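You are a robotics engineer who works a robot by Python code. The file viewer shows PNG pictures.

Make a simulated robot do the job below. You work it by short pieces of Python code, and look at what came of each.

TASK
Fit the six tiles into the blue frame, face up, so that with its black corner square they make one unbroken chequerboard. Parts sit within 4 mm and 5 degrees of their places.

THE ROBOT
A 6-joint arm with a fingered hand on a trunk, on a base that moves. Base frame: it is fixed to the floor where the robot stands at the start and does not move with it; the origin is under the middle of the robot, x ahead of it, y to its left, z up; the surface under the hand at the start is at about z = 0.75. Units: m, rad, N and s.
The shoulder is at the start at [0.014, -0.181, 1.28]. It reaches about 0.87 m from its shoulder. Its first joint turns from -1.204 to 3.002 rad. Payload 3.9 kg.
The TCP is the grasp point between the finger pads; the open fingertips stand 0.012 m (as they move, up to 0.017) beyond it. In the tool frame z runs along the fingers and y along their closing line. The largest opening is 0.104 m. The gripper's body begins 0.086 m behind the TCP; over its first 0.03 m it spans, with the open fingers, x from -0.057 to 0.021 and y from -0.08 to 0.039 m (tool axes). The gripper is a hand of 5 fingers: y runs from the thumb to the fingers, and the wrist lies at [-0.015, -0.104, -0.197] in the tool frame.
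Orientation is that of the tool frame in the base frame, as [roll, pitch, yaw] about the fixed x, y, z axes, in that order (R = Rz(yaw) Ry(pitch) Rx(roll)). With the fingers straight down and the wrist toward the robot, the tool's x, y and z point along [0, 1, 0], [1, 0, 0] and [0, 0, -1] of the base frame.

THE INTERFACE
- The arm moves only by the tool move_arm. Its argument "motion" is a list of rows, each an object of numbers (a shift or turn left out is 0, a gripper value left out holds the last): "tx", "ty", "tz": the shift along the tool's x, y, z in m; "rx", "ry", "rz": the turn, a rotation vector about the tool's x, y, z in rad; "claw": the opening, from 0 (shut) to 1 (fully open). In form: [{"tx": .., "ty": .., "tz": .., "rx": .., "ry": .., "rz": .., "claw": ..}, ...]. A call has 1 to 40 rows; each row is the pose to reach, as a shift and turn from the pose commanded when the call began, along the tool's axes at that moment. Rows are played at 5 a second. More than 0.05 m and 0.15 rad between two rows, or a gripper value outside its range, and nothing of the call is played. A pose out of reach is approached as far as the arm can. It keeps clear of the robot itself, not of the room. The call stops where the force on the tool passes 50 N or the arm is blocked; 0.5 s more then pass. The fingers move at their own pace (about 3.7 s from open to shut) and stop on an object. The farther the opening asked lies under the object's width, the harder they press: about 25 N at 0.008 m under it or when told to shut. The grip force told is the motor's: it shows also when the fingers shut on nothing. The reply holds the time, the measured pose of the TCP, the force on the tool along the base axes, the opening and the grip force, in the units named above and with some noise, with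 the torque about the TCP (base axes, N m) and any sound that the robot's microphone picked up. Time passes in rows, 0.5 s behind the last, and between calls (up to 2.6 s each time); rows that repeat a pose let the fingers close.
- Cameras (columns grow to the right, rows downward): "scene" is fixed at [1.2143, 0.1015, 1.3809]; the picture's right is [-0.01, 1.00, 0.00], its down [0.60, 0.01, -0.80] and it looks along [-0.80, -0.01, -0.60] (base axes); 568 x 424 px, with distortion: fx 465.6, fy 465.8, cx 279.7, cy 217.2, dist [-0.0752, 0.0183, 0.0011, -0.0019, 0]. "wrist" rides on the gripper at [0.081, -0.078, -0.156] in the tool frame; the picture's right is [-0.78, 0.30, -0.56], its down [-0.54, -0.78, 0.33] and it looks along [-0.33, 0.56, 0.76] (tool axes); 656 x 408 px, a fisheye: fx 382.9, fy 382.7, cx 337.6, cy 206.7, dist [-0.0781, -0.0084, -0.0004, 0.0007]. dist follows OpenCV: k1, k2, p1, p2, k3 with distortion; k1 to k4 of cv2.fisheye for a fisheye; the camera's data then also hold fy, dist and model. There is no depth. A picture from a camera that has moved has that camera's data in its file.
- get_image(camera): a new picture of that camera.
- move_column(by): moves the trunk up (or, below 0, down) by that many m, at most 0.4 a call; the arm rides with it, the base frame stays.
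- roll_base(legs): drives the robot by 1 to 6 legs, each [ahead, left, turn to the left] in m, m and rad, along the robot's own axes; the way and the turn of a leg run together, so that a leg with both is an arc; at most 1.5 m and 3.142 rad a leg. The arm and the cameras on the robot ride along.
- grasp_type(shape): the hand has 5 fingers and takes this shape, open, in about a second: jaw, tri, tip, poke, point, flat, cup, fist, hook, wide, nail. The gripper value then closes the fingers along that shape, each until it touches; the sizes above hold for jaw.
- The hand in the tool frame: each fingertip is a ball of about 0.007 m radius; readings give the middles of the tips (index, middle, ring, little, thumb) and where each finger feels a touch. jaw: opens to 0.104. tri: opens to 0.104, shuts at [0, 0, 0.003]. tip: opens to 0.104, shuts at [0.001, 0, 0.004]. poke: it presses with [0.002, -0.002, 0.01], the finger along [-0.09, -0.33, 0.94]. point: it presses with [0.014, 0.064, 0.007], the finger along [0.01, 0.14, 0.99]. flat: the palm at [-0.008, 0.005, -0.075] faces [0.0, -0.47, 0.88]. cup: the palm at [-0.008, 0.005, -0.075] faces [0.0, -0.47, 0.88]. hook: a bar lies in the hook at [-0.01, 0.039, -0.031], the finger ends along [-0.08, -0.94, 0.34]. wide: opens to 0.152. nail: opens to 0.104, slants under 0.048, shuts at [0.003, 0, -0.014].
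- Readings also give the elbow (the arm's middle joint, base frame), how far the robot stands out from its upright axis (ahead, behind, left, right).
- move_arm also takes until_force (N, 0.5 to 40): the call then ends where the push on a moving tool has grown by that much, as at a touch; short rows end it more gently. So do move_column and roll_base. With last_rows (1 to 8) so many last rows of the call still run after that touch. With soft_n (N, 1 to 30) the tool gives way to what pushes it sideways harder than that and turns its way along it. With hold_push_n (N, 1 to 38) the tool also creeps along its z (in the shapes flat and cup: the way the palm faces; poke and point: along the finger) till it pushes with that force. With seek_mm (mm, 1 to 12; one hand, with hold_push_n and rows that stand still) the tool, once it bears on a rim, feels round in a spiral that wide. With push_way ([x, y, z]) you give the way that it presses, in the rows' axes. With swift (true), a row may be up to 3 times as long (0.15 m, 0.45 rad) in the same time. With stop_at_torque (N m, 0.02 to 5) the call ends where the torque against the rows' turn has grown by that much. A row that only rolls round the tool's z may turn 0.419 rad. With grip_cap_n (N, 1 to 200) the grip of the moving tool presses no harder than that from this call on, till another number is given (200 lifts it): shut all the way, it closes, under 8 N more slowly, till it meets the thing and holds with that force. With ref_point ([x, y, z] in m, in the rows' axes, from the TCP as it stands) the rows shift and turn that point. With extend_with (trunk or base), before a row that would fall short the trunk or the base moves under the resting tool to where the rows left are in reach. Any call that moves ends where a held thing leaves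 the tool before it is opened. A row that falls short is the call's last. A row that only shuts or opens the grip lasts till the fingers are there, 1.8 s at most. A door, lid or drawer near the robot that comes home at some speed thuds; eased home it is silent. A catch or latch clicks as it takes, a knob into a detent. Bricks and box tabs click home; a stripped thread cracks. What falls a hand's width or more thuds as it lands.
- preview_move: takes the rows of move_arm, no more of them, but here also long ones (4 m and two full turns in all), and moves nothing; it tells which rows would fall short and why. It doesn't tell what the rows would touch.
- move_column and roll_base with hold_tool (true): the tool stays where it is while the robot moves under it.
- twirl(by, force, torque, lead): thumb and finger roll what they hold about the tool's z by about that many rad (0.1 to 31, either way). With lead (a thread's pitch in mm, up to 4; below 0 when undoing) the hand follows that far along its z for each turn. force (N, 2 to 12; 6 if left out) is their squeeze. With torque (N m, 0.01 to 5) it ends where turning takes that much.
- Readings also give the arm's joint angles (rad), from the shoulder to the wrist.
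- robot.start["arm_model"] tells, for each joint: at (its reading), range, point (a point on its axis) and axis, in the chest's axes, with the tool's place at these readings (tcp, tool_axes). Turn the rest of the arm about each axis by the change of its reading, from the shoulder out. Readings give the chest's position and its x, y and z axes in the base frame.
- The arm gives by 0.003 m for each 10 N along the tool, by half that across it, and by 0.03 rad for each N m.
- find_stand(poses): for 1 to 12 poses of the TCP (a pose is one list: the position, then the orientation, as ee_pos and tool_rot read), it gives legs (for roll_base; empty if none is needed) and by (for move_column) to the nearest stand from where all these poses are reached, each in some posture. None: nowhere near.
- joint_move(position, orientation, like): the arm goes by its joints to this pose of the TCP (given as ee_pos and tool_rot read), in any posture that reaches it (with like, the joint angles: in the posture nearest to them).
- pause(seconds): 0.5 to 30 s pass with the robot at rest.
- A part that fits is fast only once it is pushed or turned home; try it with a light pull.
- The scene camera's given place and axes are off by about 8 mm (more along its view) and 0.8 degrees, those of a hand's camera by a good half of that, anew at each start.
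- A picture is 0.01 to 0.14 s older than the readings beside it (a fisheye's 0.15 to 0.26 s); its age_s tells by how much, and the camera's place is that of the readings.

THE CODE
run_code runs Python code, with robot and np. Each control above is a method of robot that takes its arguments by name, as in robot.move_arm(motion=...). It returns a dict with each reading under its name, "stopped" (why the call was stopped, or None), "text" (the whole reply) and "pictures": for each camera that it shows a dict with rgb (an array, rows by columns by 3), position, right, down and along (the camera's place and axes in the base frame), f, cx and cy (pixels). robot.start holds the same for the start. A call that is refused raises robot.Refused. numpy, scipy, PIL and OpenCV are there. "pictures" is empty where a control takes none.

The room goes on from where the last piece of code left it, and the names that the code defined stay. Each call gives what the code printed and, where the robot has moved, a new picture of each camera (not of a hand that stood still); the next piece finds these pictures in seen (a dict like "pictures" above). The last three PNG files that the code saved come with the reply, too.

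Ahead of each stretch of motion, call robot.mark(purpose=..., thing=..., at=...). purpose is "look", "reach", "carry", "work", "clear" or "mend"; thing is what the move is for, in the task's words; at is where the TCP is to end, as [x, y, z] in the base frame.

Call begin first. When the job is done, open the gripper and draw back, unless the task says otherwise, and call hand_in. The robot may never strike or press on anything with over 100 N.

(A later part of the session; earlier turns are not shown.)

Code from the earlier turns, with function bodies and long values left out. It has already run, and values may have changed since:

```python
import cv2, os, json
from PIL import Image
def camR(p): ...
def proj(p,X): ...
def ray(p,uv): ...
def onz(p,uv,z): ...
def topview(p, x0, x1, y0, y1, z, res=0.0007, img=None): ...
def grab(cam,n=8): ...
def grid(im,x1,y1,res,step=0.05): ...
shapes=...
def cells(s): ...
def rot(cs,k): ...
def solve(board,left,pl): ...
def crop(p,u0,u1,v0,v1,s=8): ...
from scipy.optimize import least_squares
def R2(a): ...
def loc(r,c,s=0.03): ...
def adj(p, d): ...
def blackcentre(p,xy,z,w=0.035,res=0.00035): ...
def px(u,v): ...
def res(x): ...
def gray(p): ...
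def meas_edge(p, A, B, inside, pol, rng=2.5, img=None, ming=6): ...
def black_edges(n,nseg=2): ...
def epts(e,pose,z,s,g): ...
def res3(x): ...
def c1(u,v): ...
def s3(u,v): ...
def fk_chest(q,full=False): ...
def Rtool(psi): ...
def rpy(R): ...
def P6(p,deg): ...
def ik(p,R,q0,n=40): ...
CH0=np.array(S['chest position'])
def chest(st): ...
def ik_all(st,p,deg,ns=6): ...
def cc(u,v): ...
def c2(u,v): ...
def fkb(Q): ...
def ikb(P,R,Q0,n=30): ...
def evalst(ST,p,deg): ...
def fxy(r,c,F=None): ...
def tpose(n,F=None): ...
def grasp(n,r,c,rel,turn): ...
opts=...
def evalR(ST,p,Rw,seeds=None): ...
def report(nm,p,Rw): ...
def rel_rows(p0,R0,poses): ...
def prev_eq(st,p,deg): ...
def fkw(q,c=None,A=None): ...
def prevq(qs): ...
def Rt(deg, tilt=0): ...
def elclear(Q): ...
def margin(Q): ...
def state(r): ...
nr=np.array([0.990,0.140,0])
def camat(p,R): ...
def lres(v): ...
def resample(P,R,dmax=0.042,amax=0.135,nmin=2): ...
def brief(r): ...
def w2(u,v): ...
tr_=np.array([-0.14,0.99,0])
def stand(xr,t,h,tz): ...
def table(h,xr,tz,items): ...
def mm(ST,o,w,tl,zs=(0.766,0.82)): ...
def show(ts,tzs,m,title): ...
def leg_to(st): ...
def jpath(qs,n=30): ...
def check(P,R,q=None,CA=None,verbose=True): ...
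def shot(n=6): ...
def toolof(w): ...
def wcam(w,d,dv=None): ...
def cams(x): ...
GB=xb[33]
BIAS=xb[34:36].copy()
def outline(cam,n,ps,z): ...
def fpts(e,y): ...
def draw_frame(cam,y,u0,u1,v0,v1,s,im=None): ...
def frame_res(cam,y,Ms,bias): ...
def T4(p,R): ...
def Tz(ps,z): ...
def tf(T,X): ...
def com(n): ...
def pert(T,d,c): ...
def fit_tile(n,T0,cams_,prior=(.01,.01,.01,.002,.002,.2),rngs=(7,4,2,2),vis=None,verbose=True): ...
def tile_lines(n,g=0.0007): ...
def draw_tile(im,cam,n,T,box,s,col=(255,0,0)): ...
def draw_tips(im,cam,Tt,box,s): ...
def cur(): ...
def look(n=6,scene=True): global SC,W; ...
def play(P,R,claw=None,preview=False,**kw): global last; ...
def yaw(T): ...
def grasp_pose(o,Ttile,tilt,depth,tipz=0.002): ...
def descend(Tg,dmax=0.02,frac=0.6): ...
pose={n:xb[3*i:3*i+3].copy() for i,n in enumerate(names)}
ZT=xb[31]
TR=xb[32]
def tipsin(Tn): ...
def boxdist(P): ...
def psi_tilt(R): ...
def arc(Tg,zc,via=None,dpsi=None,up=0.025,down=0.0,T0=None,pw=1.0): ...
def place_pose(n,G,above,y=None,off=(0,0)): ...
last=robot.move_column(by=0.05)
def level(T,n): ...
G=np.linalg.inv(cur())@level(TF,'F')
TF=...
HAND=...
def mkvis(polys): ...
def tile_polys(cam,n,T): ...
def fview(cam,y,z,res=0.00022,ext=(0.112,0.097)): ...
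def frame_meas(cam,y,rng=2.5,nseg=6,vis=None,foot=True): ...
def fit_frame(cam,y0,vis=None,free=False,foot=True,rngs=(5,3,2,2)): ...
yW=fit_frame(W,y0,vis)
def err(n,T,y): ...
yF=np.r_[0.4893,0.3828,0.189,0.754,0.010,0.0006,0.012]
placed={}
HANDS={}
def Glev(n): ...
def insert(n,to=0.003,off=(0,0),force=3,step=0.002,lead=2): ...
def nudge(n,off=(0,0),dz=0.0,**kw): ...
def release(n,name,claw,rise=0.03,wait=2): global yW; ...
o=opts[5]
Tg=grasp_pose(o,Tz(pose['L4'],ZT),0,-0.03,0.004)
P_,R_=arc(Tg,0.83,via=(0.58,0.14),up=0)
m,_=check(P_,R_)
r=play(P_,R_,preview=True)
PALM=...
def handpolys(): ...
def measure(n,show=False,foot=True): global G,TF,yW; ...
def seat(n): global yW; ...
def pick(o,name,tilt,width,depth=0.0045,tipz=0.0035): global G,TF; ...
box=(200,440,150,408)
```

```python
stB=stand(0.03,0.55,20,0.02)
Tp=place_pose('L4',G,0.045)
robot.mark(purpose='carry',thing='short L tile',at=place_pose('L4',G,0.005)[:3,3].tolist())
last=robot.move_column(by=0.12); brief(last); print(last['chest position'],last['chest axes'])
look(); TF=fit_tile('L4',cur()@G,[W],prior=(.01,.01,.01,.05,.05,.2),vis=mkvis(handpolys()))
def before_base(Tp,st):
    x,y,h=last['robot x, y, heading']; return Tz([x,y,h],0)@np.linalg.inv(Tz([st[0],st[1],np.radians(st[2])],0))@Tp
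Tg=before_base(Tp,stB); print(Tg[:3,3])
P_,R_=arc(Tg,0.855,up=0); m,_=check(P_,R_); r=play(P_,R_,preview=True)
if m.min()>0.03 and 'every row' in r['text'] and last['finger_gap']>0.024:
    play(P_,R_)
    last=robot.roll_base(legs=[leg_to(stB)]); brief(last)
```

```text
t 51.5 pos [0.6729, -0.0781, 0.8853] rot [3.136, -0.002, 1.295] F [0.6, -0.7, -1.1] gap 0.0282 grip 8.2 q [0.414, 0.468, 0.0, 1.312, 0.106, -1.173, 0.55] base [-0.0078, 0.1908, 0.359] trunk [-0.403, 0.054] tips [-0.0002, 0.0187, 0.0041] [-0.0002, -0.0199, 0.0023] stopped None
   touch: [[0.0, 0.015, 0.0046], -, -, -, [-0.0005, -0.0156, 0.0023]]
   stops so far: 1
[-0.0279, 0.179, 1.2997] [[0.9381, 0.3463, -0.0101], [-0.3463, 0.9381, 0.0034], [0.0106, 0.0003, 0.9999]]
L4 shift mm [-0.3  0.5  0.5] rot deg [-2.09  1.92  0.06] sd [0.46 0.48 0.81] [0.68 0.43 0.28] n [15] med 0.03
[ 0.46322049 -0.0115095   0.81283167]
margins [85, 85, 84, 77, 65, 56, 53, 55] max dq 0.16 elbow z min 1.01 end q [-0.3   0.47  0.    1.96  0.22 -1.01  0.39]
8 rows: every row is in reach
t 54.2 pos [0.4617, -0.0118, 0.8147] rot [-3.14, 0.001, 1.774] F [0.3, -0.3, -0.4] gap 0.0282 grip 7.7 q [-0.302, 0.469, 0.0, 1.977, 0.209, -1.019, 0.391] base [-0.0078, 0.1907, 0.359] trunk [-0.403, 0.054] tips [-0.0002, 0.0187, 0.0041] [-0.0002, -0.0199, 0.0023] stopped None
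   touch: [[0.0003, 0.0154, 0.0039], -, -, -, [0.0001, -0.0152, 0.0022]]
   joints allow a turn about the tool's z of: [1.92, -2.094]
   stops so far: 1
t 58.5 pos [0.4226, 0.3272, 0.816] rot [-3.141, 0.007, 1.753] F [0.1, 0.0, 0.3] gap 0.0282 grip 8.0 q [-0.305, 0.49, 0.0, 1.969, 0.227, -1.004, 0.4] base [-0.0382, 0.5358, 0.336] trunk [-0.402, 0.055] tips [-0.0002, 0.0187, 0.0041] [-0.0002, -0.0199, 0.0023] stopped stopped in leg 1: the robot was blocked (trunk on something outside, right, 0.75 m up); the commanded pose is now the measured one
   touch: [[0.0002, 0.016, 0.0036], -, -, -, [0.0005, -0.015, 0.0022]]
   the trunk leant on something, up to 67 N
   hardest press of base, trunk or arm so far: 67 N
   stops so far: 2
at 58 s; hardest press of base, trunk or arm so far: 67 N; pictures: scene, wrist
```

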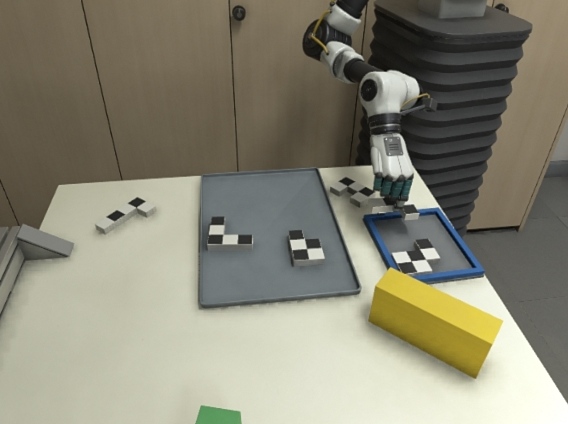

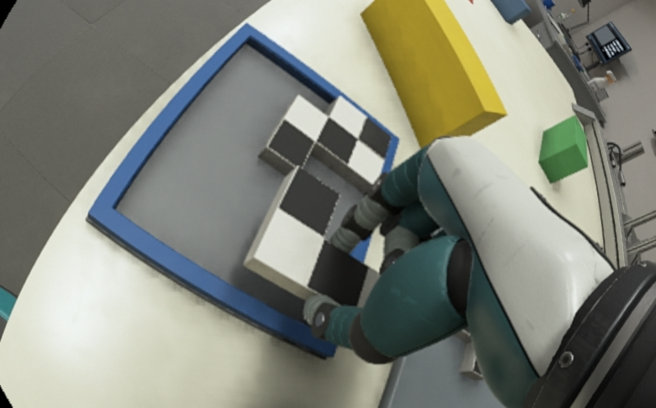

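```python
stB=stand(0.017,0.555,19.2,0.02)
robot.mark(purpose='mend',thing='short L tile',at=[0.40,0.343,0.815])
last=robot.roll_base(legs=[leg_to(stB)]); brief(last)
x_,y_,h_=last['robot x, y, heading']; print('room',np.array([x_,y_,0])@nr,np.array([x_,y_,0])@tr_)
measure('L4',True)
for n in('P','V','L5'): fit_tile(n,Tz(pose[n],ZT+(TR if n in 'PV' else 0)),[SC],prior=(.01,.01,.0001,.0001,.0001,.2))
```

```text
t 60.0 pos [0.3995, 0.3413, 0.8145] rot [3.141, 0.003, 1.754] F [-0.4, 1.0, -0.5] gap 0.0281 grip 7.8 q [-0.302, 0.475, 0.0, 1.976, 0.211, -1.018, 0.393] base [-0.0613, 0.5557, 0.33] trunk [-0.402, 0.055] tips [0.0002, 0.0174, 0.003] [0.0003, -0.0213, 0.0029] stopped None
   touch: [[0.0001, 0.0144, 0.0034], -, -, -, [0.0, -0.0151, 0.0018]]
   the trunk leant on something, up to 66 N
   hardest press of base, trunk or arm so far: 67 N
   stops so far: 2
room 0.017111000000000005 0.5587249999999999
L4 shift mm [-0.3 -0.4 -0.8] rot deg [-1.62 -1.85  0.08] sd [0.62 0.22 0.68] [0.88 0.51 0.27] n [14] med 0.04
frame [4.887e-01 3.831e-01 1.841e-01 7.556e-01 1.000e-02 6.000e-04 1.200e-02] deg 10.55 tilt [-0.0006  0.0008] n [22, 14, 11, 0] 0 med 0.07
L4 off its place (frame axes) mm [-21.6   2.3  44.9] rot deg [-2.15 -1.68 -0.06]
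P shift mm [-0.  -0.1 -0. ] rot deg [-0.    0.    0.12] sd [0.24 0.19 0.1 ] [0.01 0.01 0.36] n [36] med 0.14
V shift mm [-0.1  0.1 -0. ] rot deg [-0.  0. -0.] sd [0.22 0.14 0.1 ] [0.01 0.01 0.23] n [36] med 0.06
L5 shift mm [ 0.1 -0.1  0. ] rot deg [ 0.    0.   -0.32] sd [0.23 0.21 0.1 ] [0.01 0.01 0.38] n [24] med 0.02
at 60 s; hardest press of base, trunk or arm so far: 67 N; pictures: scene, wrist, c1.png
```

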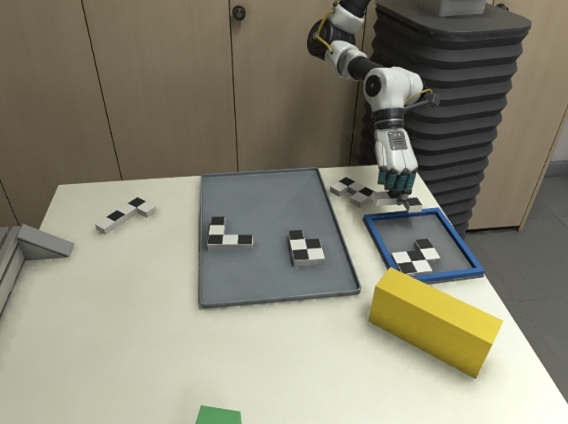

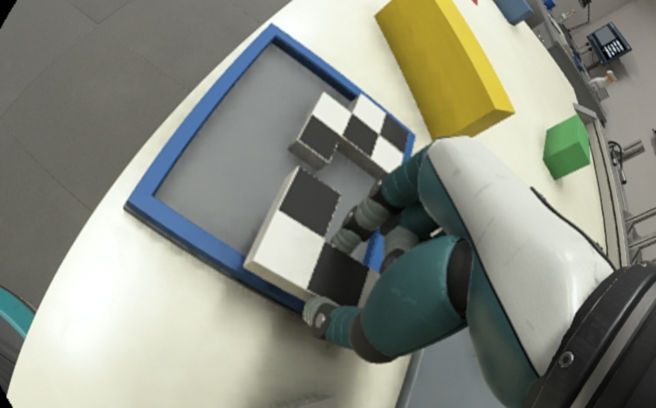

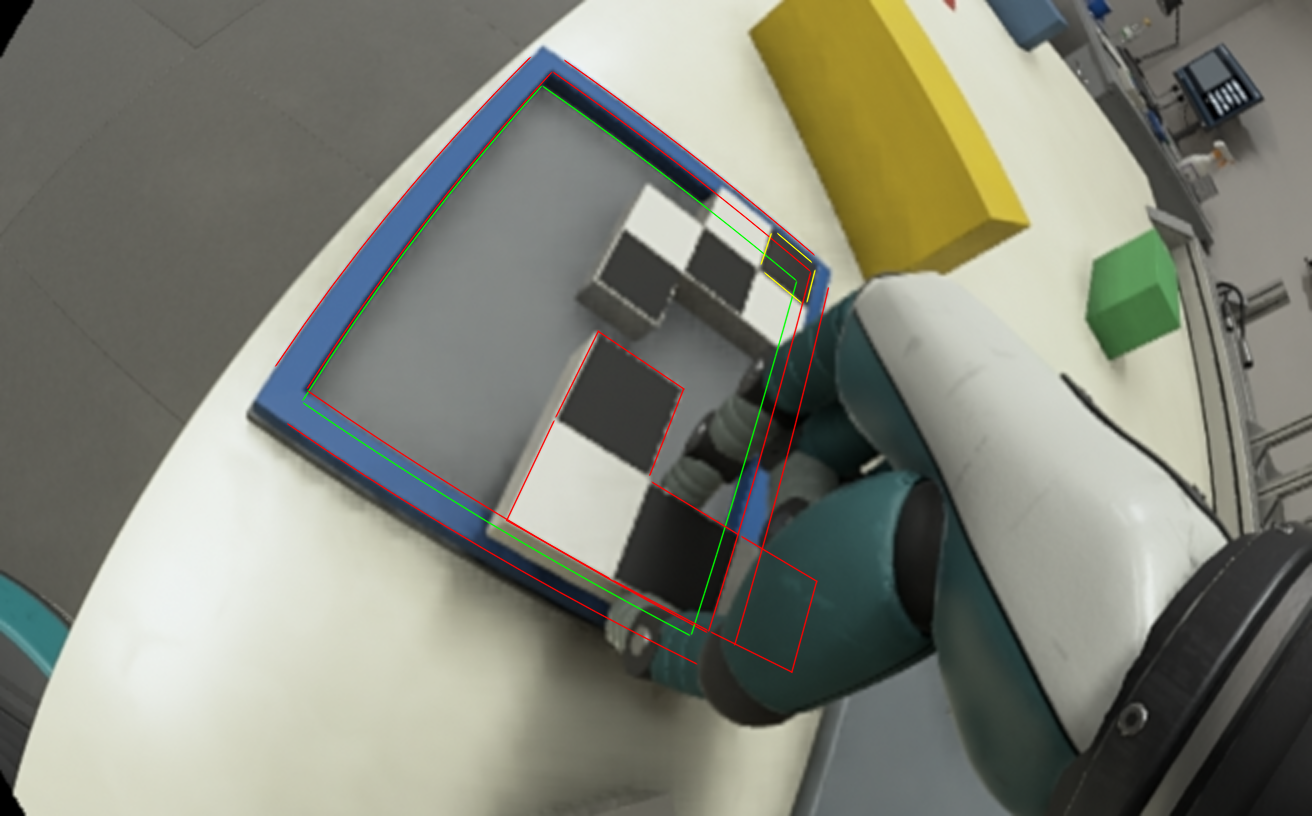

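```python
def all_edges(n,white=True):
    L=[epts(e,np.zeros(3),0,0.03,GB) for e in black_edges(n,3)]; pol=[1]*len(L)
    cs_=cells(shapes[n]); occ={(r,c) for r,c,_ in cs_}
    if white:
        for r,c,ch in cs_:
            for dr,dc in((1,0),(-1,0),(0,1),(0,-1)):
                if ch=='W' and (r+dr,c+dc) not in occ:
                    for t in(-.39,-.13,.13): L.append(epts((r,c,dr,dc,True,t,t+.26),np.zeros(3),0,0.03,0.0006)); pol.append(-1)
    return np.array(L),np.array(pol)
def fit_tile(n,T0,cams_,prior=(.01,.01,.01,.002,.002,.2),rngs=(7,4,2,2),vis=None,verbose=True,white=True):
    L,pol=all_edges(n,white); d=np.zeros(6); c=com(n)
    for rng in rngs:
        T=pert(T0,d,c); Ms=[]
        for cam in cams_:
            fe=cam['model']=='fisheye'; mm_=[(i,meas_edge(cam,*tf(T,l),pol[i],rng=rng if fe else 2,ming=15 if pol[i]>0 else 11)) for i,l in enumerate(L) if (pol[i]>0 or rng<5) and (vis is None or (vis(cam,tf(T,l[0])) and vis(cam,tf(T,l[1]))))]; mm_=[m for m in mm_ if m[1]]
            ii=[m[0] for m in mm_]
            if mm_: Ms.append((cam,L[ii,:2].mean(1),np.array([m[1][0] for m in mm_]),np.array([m[1][1] for m in mm_]),BIAS[int(fe)]*np.where(pol[ii]>0,1,-0.4)))
        if not Ms: print(n,'not seen'); return T0
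        f=least_squares(lambda d:np.concatenate([(((proj(cam,tf(pert(T0,d,c),X))-U)*N).sum(1)+b)/0.2 for cam,X,U,N,b in Ms]+[np.repeat(d/prior/3,9)]),d,x_scale=0.01,loss='cauchy' if rng<3 else 'soft_l1'); d=f.x
    T=pert(T0,d,c); sd=np.sqrt(np.diag(np.linalg.inv(f.jac.T@f.jac+1e-6*np.eye(6))))
    if verbose: print(n,'shift mm',(d[:3]*1000).round(1),'rot deg',np.degrees(d[3:]).round(2),'sd',(sd[:3]*1000).round(2),np.degrees(sd[3:]).round(2),'n',[len(m[1]) for m in Ms],'med',(np.median(np.abs(f.fun[:-54]))*.2).round(2))
    if verbose==2: print((f.fun[:-54]*.2).round(1),pol[ii])
    return T
TF=fit_tile('L4',TF,[W],prior=(.01,.01,.01,.05,.05,.2),vis=mkvis(handpolys()),verbose=2); err('L4',TF,yW); tipsin(TF); G=np.linalg.inv(cur())@TF
Tn=fit_tile('F',Tz(tpose('F',yW),yW[3]+.016),[W],prior=(.003,.003,.0003,.002,.002,.03),white=False); err('F',Tn,yW)
box=(360,440,170,230); Image.fromarray(draw_tile(crop(SC,*box,11),SC,'L4',TF,box,11)).save('c2.png')
```

```text
L4 shift mm [0.1 0.  0. ] rot deg [-0.5  -0.04 -0.12] sd [0.35 0.13 0.44] [0.59 0.43 0.16] n [20] med 0.06
[-0.  -0.  -0.1 -0.1  0.   0.1 -0.1  0.   0.   0.1  0.1  0.1  0.  -0.1
  0.   0.   0.   0.1 -0.1 -0.2] [ 1  1  1  1  1  1  1  1  1  1  1  1  1  1 -1 -1 -1 -1 -1 -1]
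L4 off its place (frame axes) mm [-21.6   2.3  45. ] rot deg [-2.65 -1.62 -0.17]
tips in tile frame [array([-0.0115, -0.0269, -0.0049]), array([-0.0502, -0.0269, -0.0038])] tcp [-0.0288 -0.0273 -0.0015]
F shift mm [ 0.7 -0.3 -0. ] rot deg [-0.02  0.01 -0.3 ] sd [0.29 0.09 0.26] [0.11 0.1  0.19] n [23] med 0.06
F off its place (frame axes) mm [ 0.7 -0.4 -0. ] rot deg [-0.02  0.01 -0.3 ]
at 60 s; hardest press of base, trunk or arm so far: 67 N; pictures: c2.png
```

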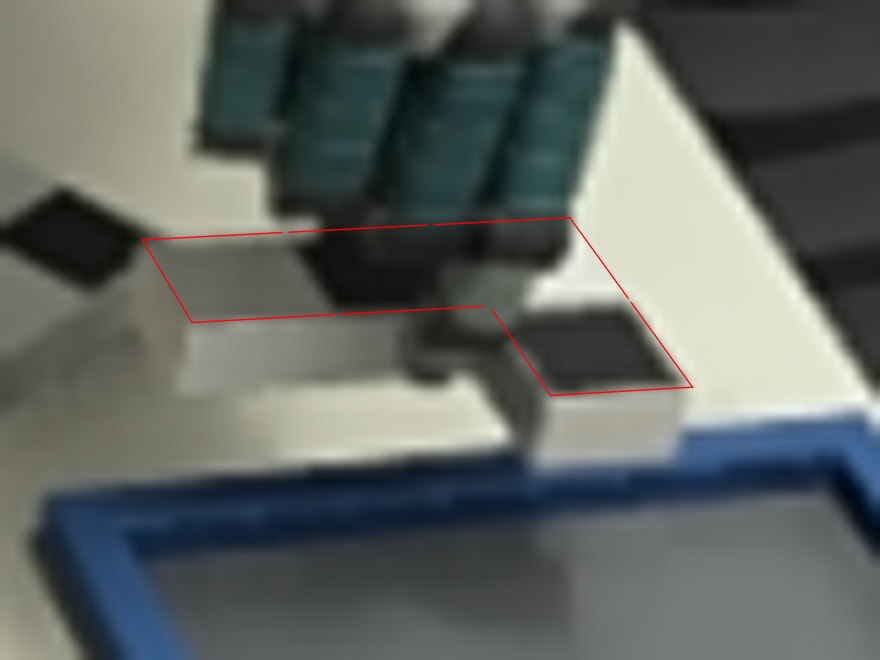

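```python
Tg=place_pose('L4',G,0.0135,yW,off=(0.0005,0.0005))
robot.mark(purpose='carry',thing='short L tile',at=(Tg[:3,3]-[0,0,0.008]).tolist())
play(*descend(Tg,dmax=0.012)); measure('L4',True)
```

```text
t 61.5 pos [0.4216, 0.3429, 0.7834] rot [-3.115, -0.041, 1.755] F [0.1, -0.6, 0.3] gap 0.0281 grip 7.9 q [-0.202, 0.436, 0.0, 1.812, 0.288, -0.974, 0.307] base [-0.0612, 0.5556, 0.33] trunk [-0.402, 0.055] tips [0.0002, 0.0174, 0.003] [0.0003, -0.0213, 0.0029] stopped None
   touch: [[0.0, 0.0141, 0.0028], -, -, -, [-0.0002, -0.0152, 0.0016]]
   joints allow a turn about the tool's z of: [2.269, -2.269]
   hardest press of base, trunk or arm so far: 67 N
   stops so far: 2
L4 shift mm [-0.2  0.1  0.2] rot deg [ 0.42  0.37 -0.04] sd [0.32 0.11 0.47] [0.51 0.42 0.15] n [21] med 0.04
frame [4.889e-01 3.814e-01 1.842e-01 7.545e-01 1.000e-02 6.000e-04 1.200e-02] deg 10.55 tilt [-0.0012  0.001 ] n [20, 14, 14, 0] 2 med 0.08
L4 off its place (frame axes) mm [ 0.2  1.4 14.4] rot deg [ 0.41  0.39 -0.2 ]
at 62 s; hardest press of base, trunk or arm so far: 67 N; pictures: scene, wrist, c1.png
```

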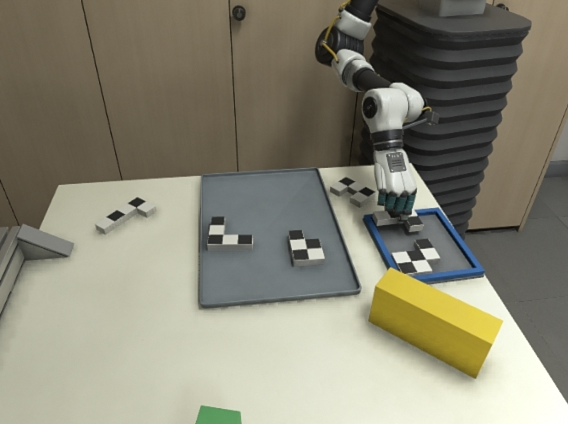

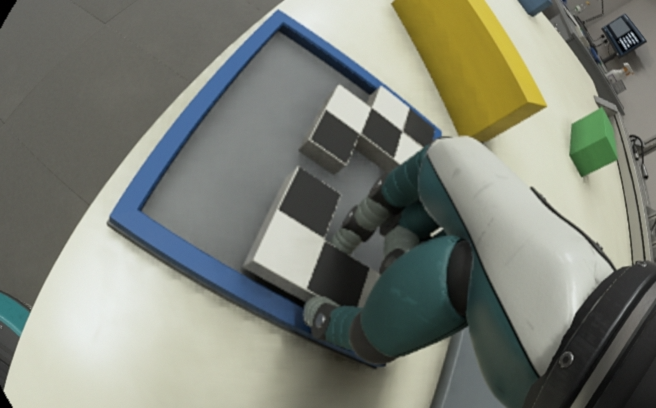

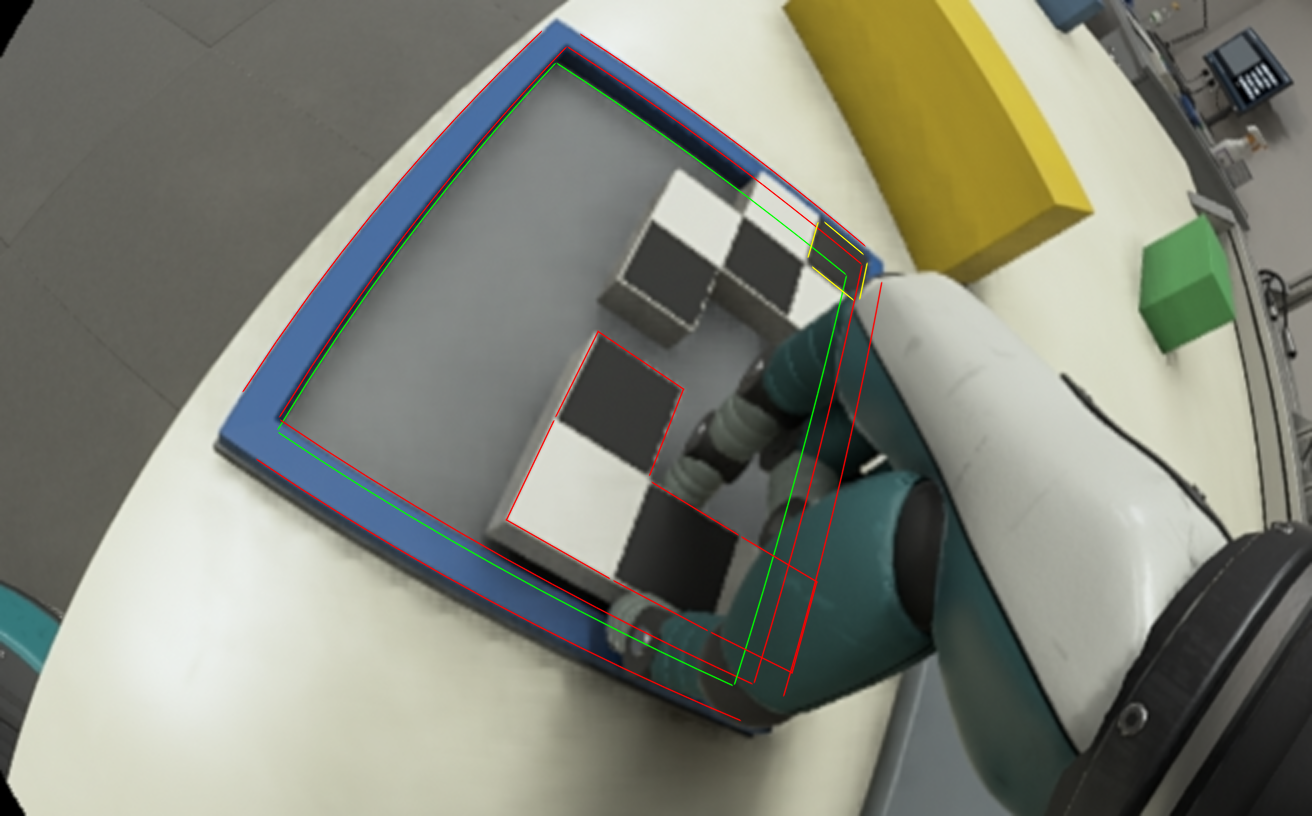

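```python
insert('L4',to=0.005,off=(-0.0001,-0.0002),step=0.0025,lead=1); measure('L4')
box=(355,445,185,255); Image.fromarray(crop(SC,*box,10)).save('c2.png')
```

```text
t 63.2 pos [0.4226, 0.342, 0.7763] rot [-3.112, -0.043, 1.763] F [0.2, 0.2, 0.4] gap 0.0286 grip 8.0 q [-0.197, 0.435, 0.0, 1.791, 0.298, -0.956, 0.288] base [-0.0613, 0.5556, 0.33] trunk [-0.402, 0.055] tips [0.0002, 0.0174, 0.003] [-0.0005, -0.0211, 0.002] stopped stopped in row 5: the force on the tool changed by as much as was asked; the commanded pose now lies on the row's line, as far along as the tool got
   touch: [[0.0006, 0.0136, 0.0031], -, -, -, [-0.0002, -0.0169, 0.0048]]
   joints allow a turn about the tool's z of: [2.443, -2.269]
   hardest press of base, trunk or arm so far: 67 N
   stops so far: 2
torque [0.02, 0.05, -0.01]
L4 shift mm [ 0.2 -0.1 -0.2] rot deg [-0.78 -0.2   0.2 ] sd [0.34 0.14 0.52] [0.61 0.47 0.17] n [22] med 0.12
frame [4.897e-01 3.818e-01 1.846e-01 7.553e-01 1.000e-02 6.000e-04 1.200e-02] deg 10.58 tilt [-0.0012  0.001 ] n [22, 16, 14, 0] 2 med 0.08
L4 off its place (frame axes) mm [0.7 0.4 7.3] rot deg [-0.34  0.42  0.46]
at 63 s; hardest press of base, trunk or arm so far: 67 N; pictures: scene, wrist, c2.png
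```

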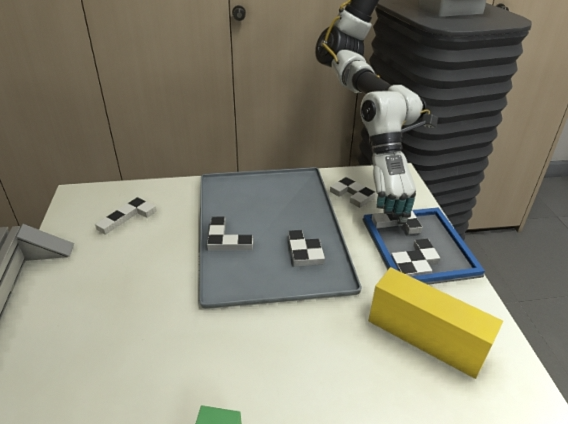

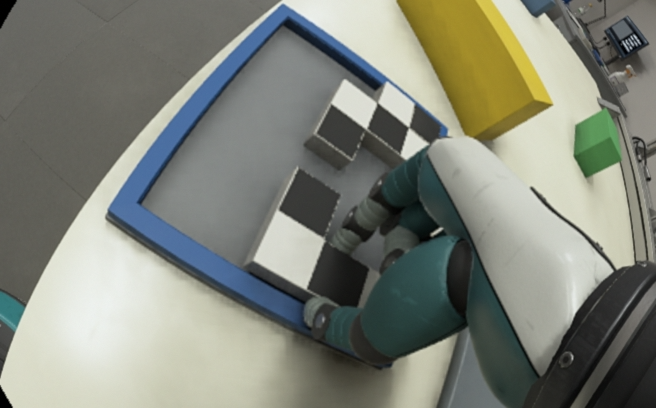

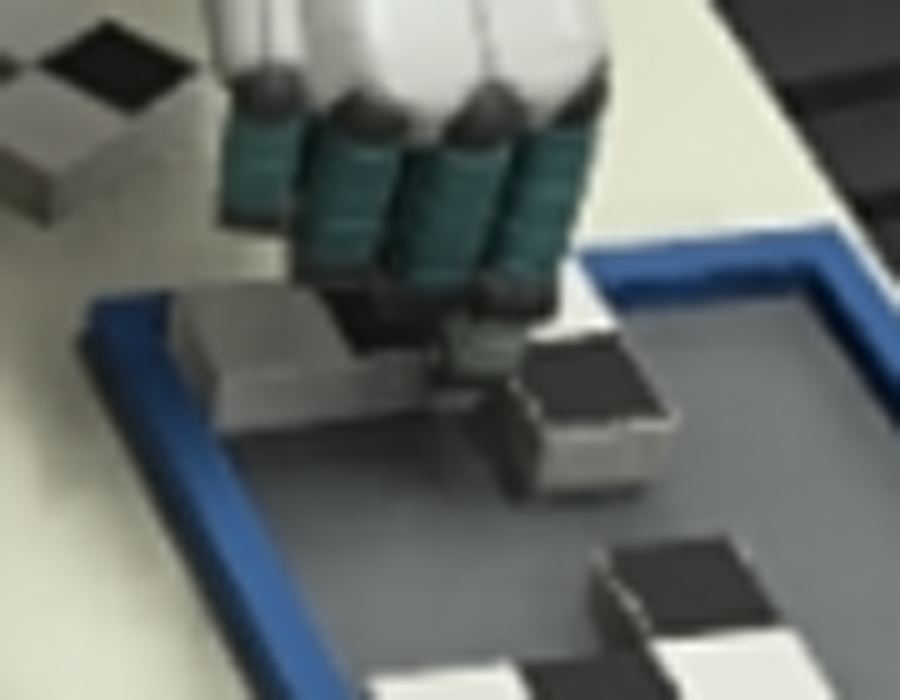

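```python
nudge('L4',off=(-0.0004,-0.0004)); measure('L4')
c=com('L4'); d=tf(TF,c)-tf(Tz(tpose('L4',yW),yW[3]+.016),c)
if np.linalg.norm(d[:2])<0.0015 and d[2]<0.009: release('L4','short L tile',0.42)
```

```text
t 64.4 pos [0.4211, 0.3414, 0.7762] rot [-3.112, -0.043, 1.754] F [0.4, 0.4, 1.1] gap 0.0284 grip 7.6 q [-0.204, 0.436, 0.0, 1.794, 0.293, -0.955, 0.302] base [-0.0612, 0.5556, 0.33] trunk [-0.402, 0.055] tips [0.0002, 0.019, 0.0028] [-0.0005, -0.0211, 0.002] stopped None
   touch: [[-0.0004, 0.0141, 0.003], -, -, -, [0.0008, -0.0174, 0.0039]]
   joints allow a turn about the tool's z of: [2.269, -2.269]
   hardest press of base, trunk or arm so far: 67 N
   stops so far: 2
L4 shift mm [0.3 0.1 0.1] rot deg [ 0.26  0.15 -0.35] sd [0.32 0.11 0.48] [0.46 0.47 0.15] n [22] med 0.09
frame [4.896e-01 3.811e-01 1.847e-01 7.555e-01 1.000e-02 6.000e-04 1.200e-02] deg 10.58 tilt [-0.001   0.0012] n [21, 16, 14, 0] 2 med 0.09
L4 off its place (frame axes) mm [-0.7 -0.4  7.2] rot deg [-0.04  0.51 -0.38]
t 66.6 pos [0.4211, 0.3387, 0.8064] rot [-3.112, -0.043, 1.754] F [0.0, -0.1, -1.1] gap 0.0439 grip 0.2 q [-0.223, 0.494, 0.0, 1.888, 0.314, -1.021, 0.358] base [-0.0612, 0.5556, 0.33] trunk [-0.402, 0.055] tips [0.0006, 0.028, 0.0037] [0.0001, -0.0306, 0.0018] stopped None
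   joints allow a turn about the tool's z of: [2.094, -2.094]
   hardest press of base, trunk or arm so far: 67 N
   stops so far: 2
frame [4.888e-01 3.813e-01 1.841e-01 7.553e-01 1.000e-02 6.000e-04 1.200e-02] deg 10.55 tilt [-0.0004  0.0009] n [21, 14, 15, 0] 4 med 0.08
L4 shift mm [-0.3 -0.2  1.7] rot deg [-0.06 -0.02  0.52] sd [0.23 0.11 0.45] [0.38 0.37 0.2 ] n [30] med 0.12
L4 off its place (frame axes) mm [-0.3 -0.1  1.7] rot deg [-0.07 -0.01  0.52]
F shift mm [-0.6 -0.   1.4] rot deg [0.01 0.46 0.13] sd [0.66 0.09 0.64] [0.24 0.22 0.14] n [37] med 0.09
F off its place (frame axes) mm [-0.6  0.1  1.4] rot deg [0.09 0.45 0.13]
at 67 s; hardest press of base, trunk or arm so far: 67 N; pictures: scene, wrist, c2.png
```

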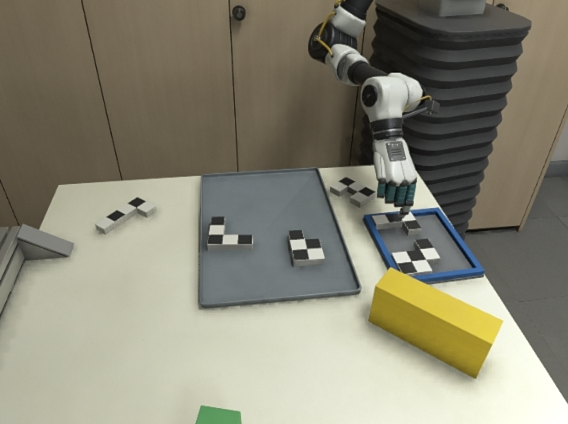

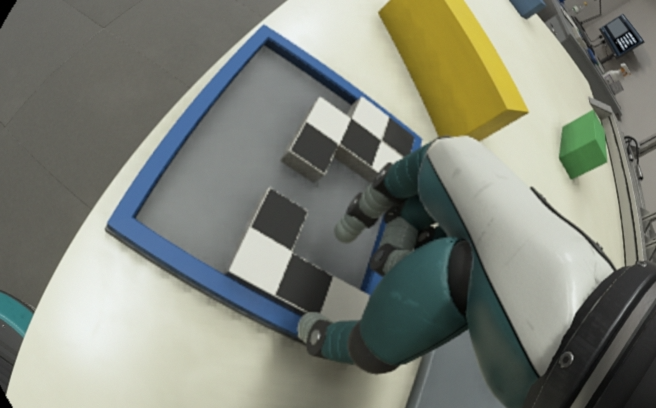

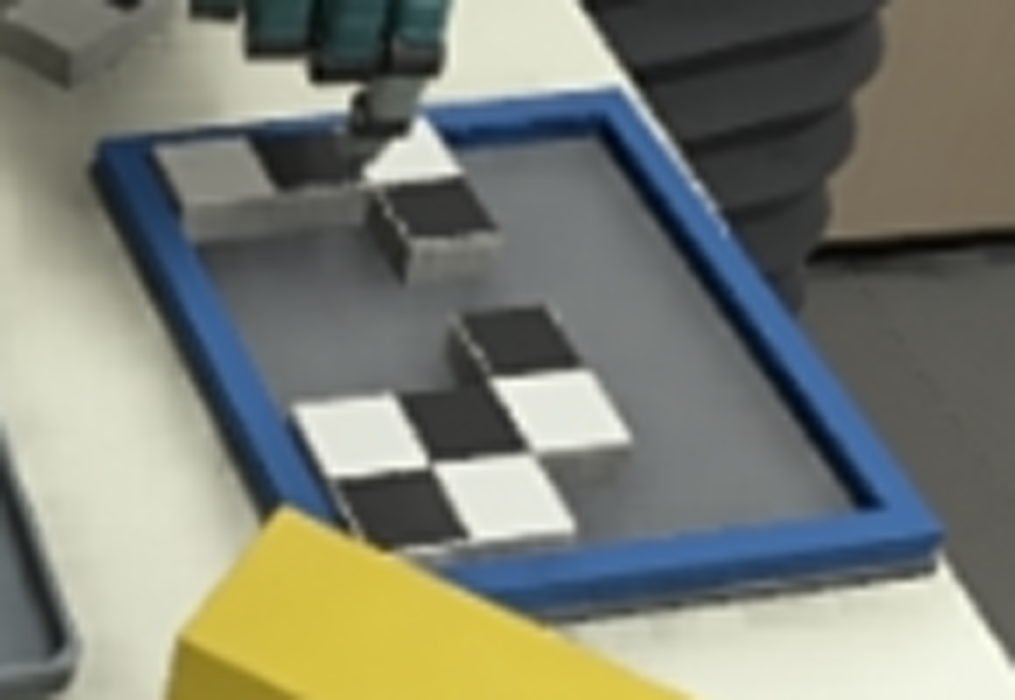

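```python
def mystand():
    x,y,h=last['robot x, y, heading']; c=np.array(last['chest position']); o=c[:2]-R2(h)@CH0[:2]; return (o[0],o[1],np.degrees(h),c[2]-CH0[2])
st=mystand(); print(st)
for o,tls in((opts[1],(0,5,10)),(opts[7],(-5,0,5))):
    for tl in tls: print(o,tl,[ (mm([st],o,w,tl,(0.766,))[0].round(2),mm([st],o,w,tl,(0.82,))[0].round(2)) for w in(0,1)])
```

```text
(np.float64(-0.06651291734880276), np.float64(0.5500907895579918), np.float64(18.907607239317166), np.float64(0.01869999999999994))
('P', 0.5, 0.8, 0, 94) 0 [(np.float64(0.49), np.float64(0.52)), (np.float64(0.42), np.float64(0.47))]
('P', 0.5, 0.8, 0, 94) 5 [(np.float64(0.6), np.float64(0.56)), (np.float64(0.52), np.float64(0.58))]
('P', 0.5, 0.8, 0, 94) 10 [(np.float64(0.68), np.float64(0.61)), (np.float64(0.61), np.float64(0.66))]
('U', 3, 4, 90, 146) -5 [(np.float64(0.48), np.float64(0.44)), (np.float64(0.48), np.float64(0.41))]
('U', 3, 4, 90, 146) 0 [(np.float64(0.57), np.float64(0.41)), (np.float64(0.4), np.float64(0.33))]
('U', 3, 4, 90, 146) 5 [(np.float64(0.58), np.float64(0.39)), (np.float64(-1.0), np.float64(0.26))]
at 67 s; hardest press of base, trunk or arm so far: 67 N; pictures: none, as the robot has not moved
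```

```python
def reach(o,name,tilt,claw,zc=0.82,via=None,dpsi=None,pw=1.0,minm=0.03):
    n=o[0]; T0=Tz(pose[n],ZT+(TR if n in 'PV' else 0)); Tg=grasp_pose(o,T0,tilt,-0.03,0.004); print(Tg[:3,3],psi_tilt(Tg[:3,:3]))
    P_,R_=arc(Tg,zc,via=via,dpsi=dpsi,up=0,pw=pw); m,_=check(P_,R_); print('box',boxdist(P_).round(3).min()); r=play(P_,R_,preview=True)
    if m.min()>minm and 'every row' in r['text']:
        robot.mark(purpose='reach',thing=name,at=(Tg[:3,3]-[0,0,0.034]).tolist())
        play(P_,R_,claw=claw); look()
        box=(120,480,100,408); Image.fromarray(draw_tile(draw_tips(crop(W,*box,2),W,cur(),box,2),W,n,T0,box,2)).save('c1.png')
reach(opts[7],'U-shaped tile',0,0.43,zc=0.808)
```

```text
[0.29598318 0.27517744 0.79999573] (np.float64(-44.5703180403944), np.float64(0.0))
margins [61, 57, 54, 51, 49, 47, 46, 46, 47] max dq 0.16 elbow z min 1.008 end q [-0.51  0.28  0.    2.04 -0.38 -1.33  1.34]
box 0.233
9 rows: every row is in reach
t 69.5 pos [0.297, 0.2764, 0.7996] rot [3.14, -0.005, 0.795] F [-0.3, -0.2, 0.1] gap 0.0436 grip 0.1 q [-0.508, 0.276, 0.0, 2.046, -0.389, -1.325, 1.337] base [-0.0612, 0.5556, 0.33] trunk [-0.402, 0.055] tips [0.0006, 0.028, 0.0037] [0.0001, -0.0306, 0.0018] stopped None
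   joints allow a turn about the tool's z of: [1.047, -1.571]
   hardest press of base, trunk or arm so far: 67 N
   stops so far: 2
at 70 s; hardest press of base, trunk or arm so far: 67 N; pictures: scene, wrist, c1.png
```

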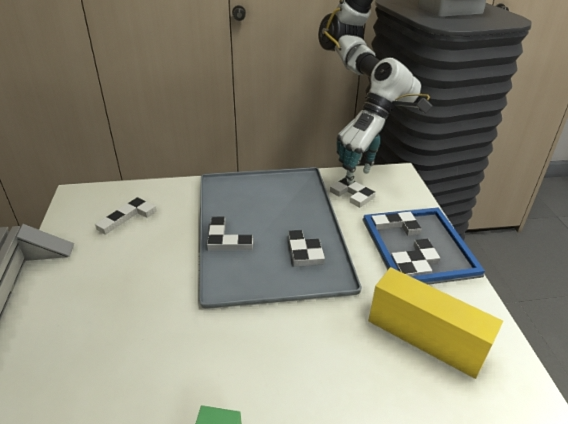

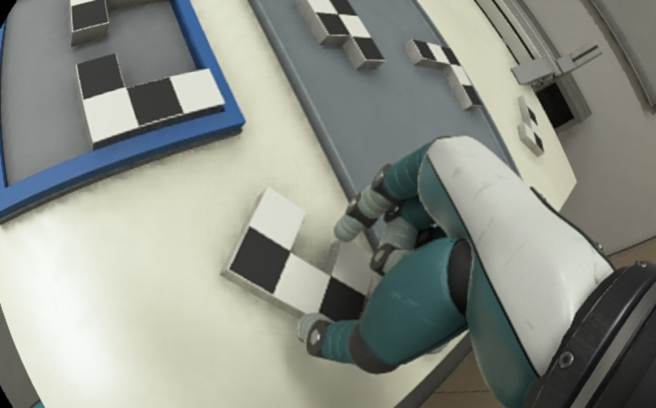

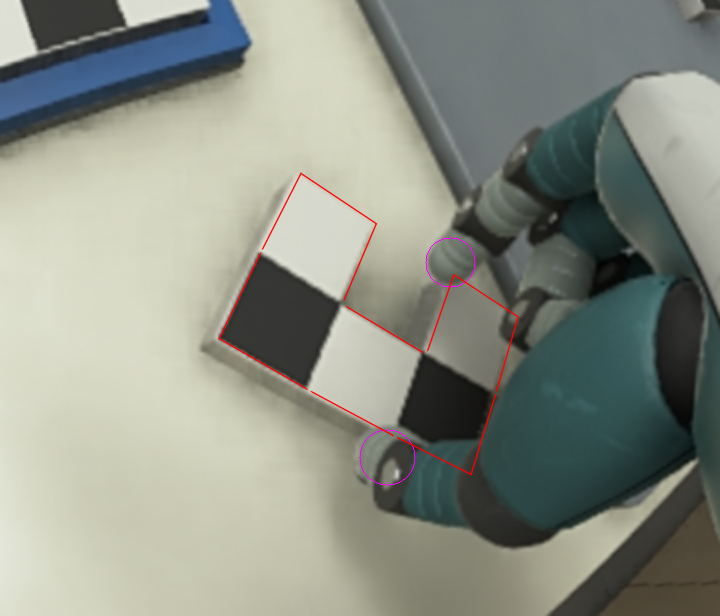

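```python
pick(opts[7],'U-shaped tile',0,0.029,depth=0.0045)
box=(200,440,150,408); Image.fromarray(draw_tile(draw_tips(crop(W,*box,3),W,cur(),box,3),W,'U',TF,box,3)).save('c1.png')
Tg=place_pose('U',G,0.021); P_,R_=arc(Tg,0.805,dpsi=146); m,_=check(P_,R_); print(P_[:4].round(3))
```

```text
U shift mm [ 0.4  0.9 -0.3] rot deg [ 0.09 -0.01  0.3 ] sd [0.07 0.23 0.43] [0.12 0.11 0.14] n [28] med 0.16
t 72.6 pos [0.2966, 0.2767, 0.7636] rot [-3.138, 0.002, 0.792] F [-0.3, -0.5, 0.9] gap 0.0283 grip 7.7 q [-0.489, 0.241, 0.0, 1.922, -0.421, -1.225, 1.358] base [-0.0612, 0.5556, 0.33] trunk [-0.402, 0.055] tips [-0.0008, 0.0177, 0.0042] [0.0007, -0.0207, 0.0015] stopped None
   mean force: [0.01, -0.06, 0.01]
   touch: [[-0.0006, 0.0141, 0.0034], -, -, -, [-0.0002, -0.0161, 0.0022]]
   joints allow a turn about the tool's z of: [1.222, -3.491]
   hardest press of base, trunk or arm so far: 67 N
   stops so far: 2
U shift mm [-1.2  0.7  1. ] rot deg [ 0.45 -0.11 -0.03] sd [0.14 0.35 0.37] [0.47 0.27 0.2 ] n [19] med 0.05
tips in tile frame [array([-0.0114, -0.0305, -0.0064]), array([-0.0498, -0.0288, -0.0037])] tcp [-0.0291 -0.0296 -0.0022]
margins [54, 48, 47, 47, 47, 47, 49, 50, 52, 55, 57, 61, 66, 72, 79, 88, 81, 69, 57, 46, 40, 38] max dq 0.22 elbow z min 1.004 end q [ 0.51  0.54  0.    0.94  1.1  -1.62 -1.73]
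[[0.296 0.276 0.779]
 [0.301 0.278 0.795]
 [0.31  0.28  0.798]
 [0.32  0.282 0.8  ]]
at 73 s; hardest press of base, trunk or arm so far: 67 N; pictures: scene, wrist, c1.png
```

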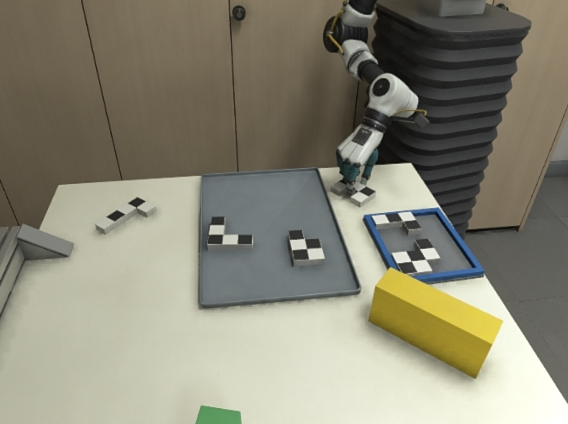

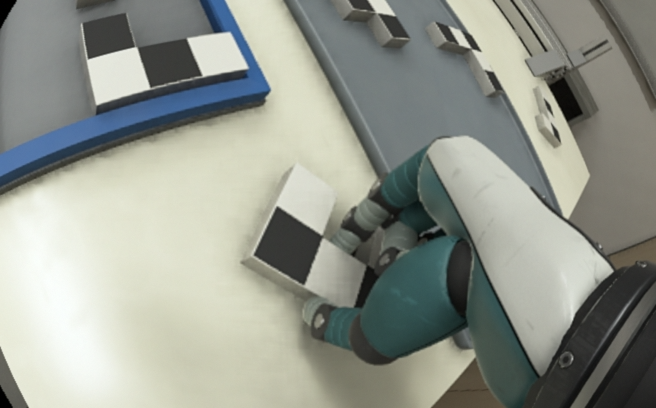

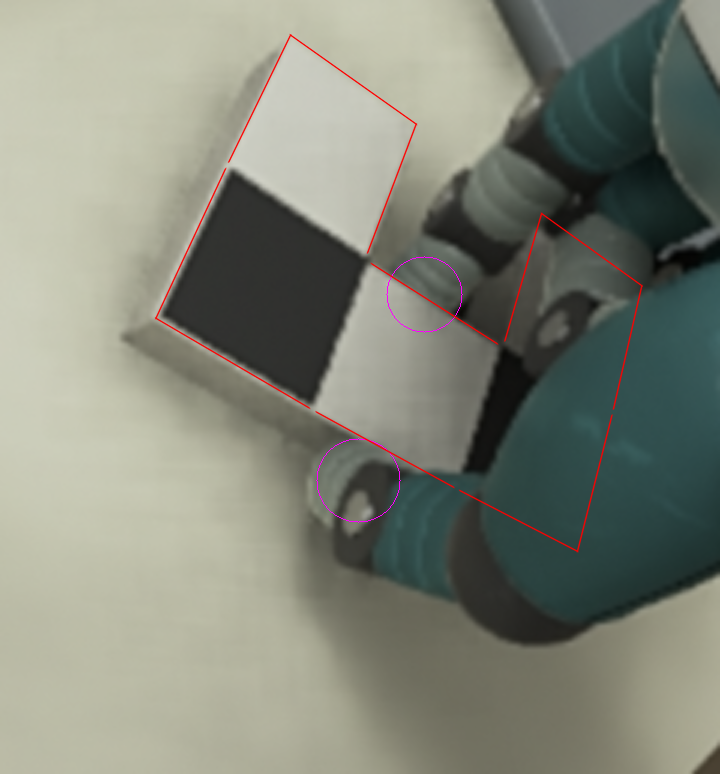

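```python
def carry(n,name,above,zc,via=None,dpsi=None,off=(0,0),up=0.028,pw=1.0):
    Tg=place_pose(n,G,above,off=off); P_,R_=arc(Tg,zc,via=via,dpsi=dpsi,up=up,pw=pw); m,_=check(P_,R_); print('box',boxdist(P_).round(3).min()); r=play(P_,R_,preview=True)
    if m.min()>0.03 and 'every row' in r['text']:
        robot.mark(purpose='carry',thing=name,at=(Tg[:3,3]-[0,0,above-0.005]).tolist())
        play(P_,R_); measure(n,True,foot=len(placed)<4)
        box=(350,495,185,295); Image.fromarray(draw_tile(crop(SC,*box,7),SC,n,TF,box,7)).save('c2.png')
yF=np.r_[0.4892,0.3817,0.1845,0.7552,0.010,0.0006,0.012]; FR=yF[:3].copy()
carry('U','U-shaped tile',0.022,0.808,dpsi=146)
```

```text
margins [54, 47, 46, 46, 46, 46, 48, 49, 51, 54, 56, 60, 65, 71, 78, 86, 81, 69, 57, 46, 40, 38] max dq 0.22 elbow z min 1.004 end q [ 0.51  0.55  0.    0.96  1.11 -1.63 -1.72]
box 0.161
22 rows: every row is in reach
t 77.6 pos [0.4857, 0.3234, 0.7919] rot [3.141, 0.003, -2.96] F [0.2, -0.4, -0.5] gap 0.0273 grip 8.1 q [0.483, 0.55, 0.0, 1.002, 1.121, -1.625, -1.693] base [-0.0612, 0.5556, 0.33] trunk [-0.402, 0.055] tips [-0.0008, 0.0177, 0.0042] [-0.0006, -0.0213, 0.002] stopped None
   touch: [[0.0, 0.0145, 0.0046], -, -, -, [0.0004, -0.0157, 0.0022]]
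   joints allow a turn about the tool's z of: [4.363, -0.349]
   hardest press of base, trunk or arm so far: 67 N
   stops so far: 2
U shift mm [ 0.1 -0.5  0.4] rot deg [-1.09  0.52  0.31] sd [0.12 0.38 0.38] [0.39 0.38 0.16] n [23] med 0.05
frame [4.883e-01 3.814e-01 1.824e-01 7.562e-01 1.000e-02 6.000e-04 1.200e-02] deg 10.45 tilt [0.0013 0.0009] n [2, 16, 17, 6] 0 med 0.1
U off its place (frame axes) mm [ 2.7  1.5 22.3] rot deg [-0.75  0.6   0.46]
at 78 s; hardest press of base, trunk or arm so far: 67 N; pictures: scene, wrist, c1.png, c2.png
```

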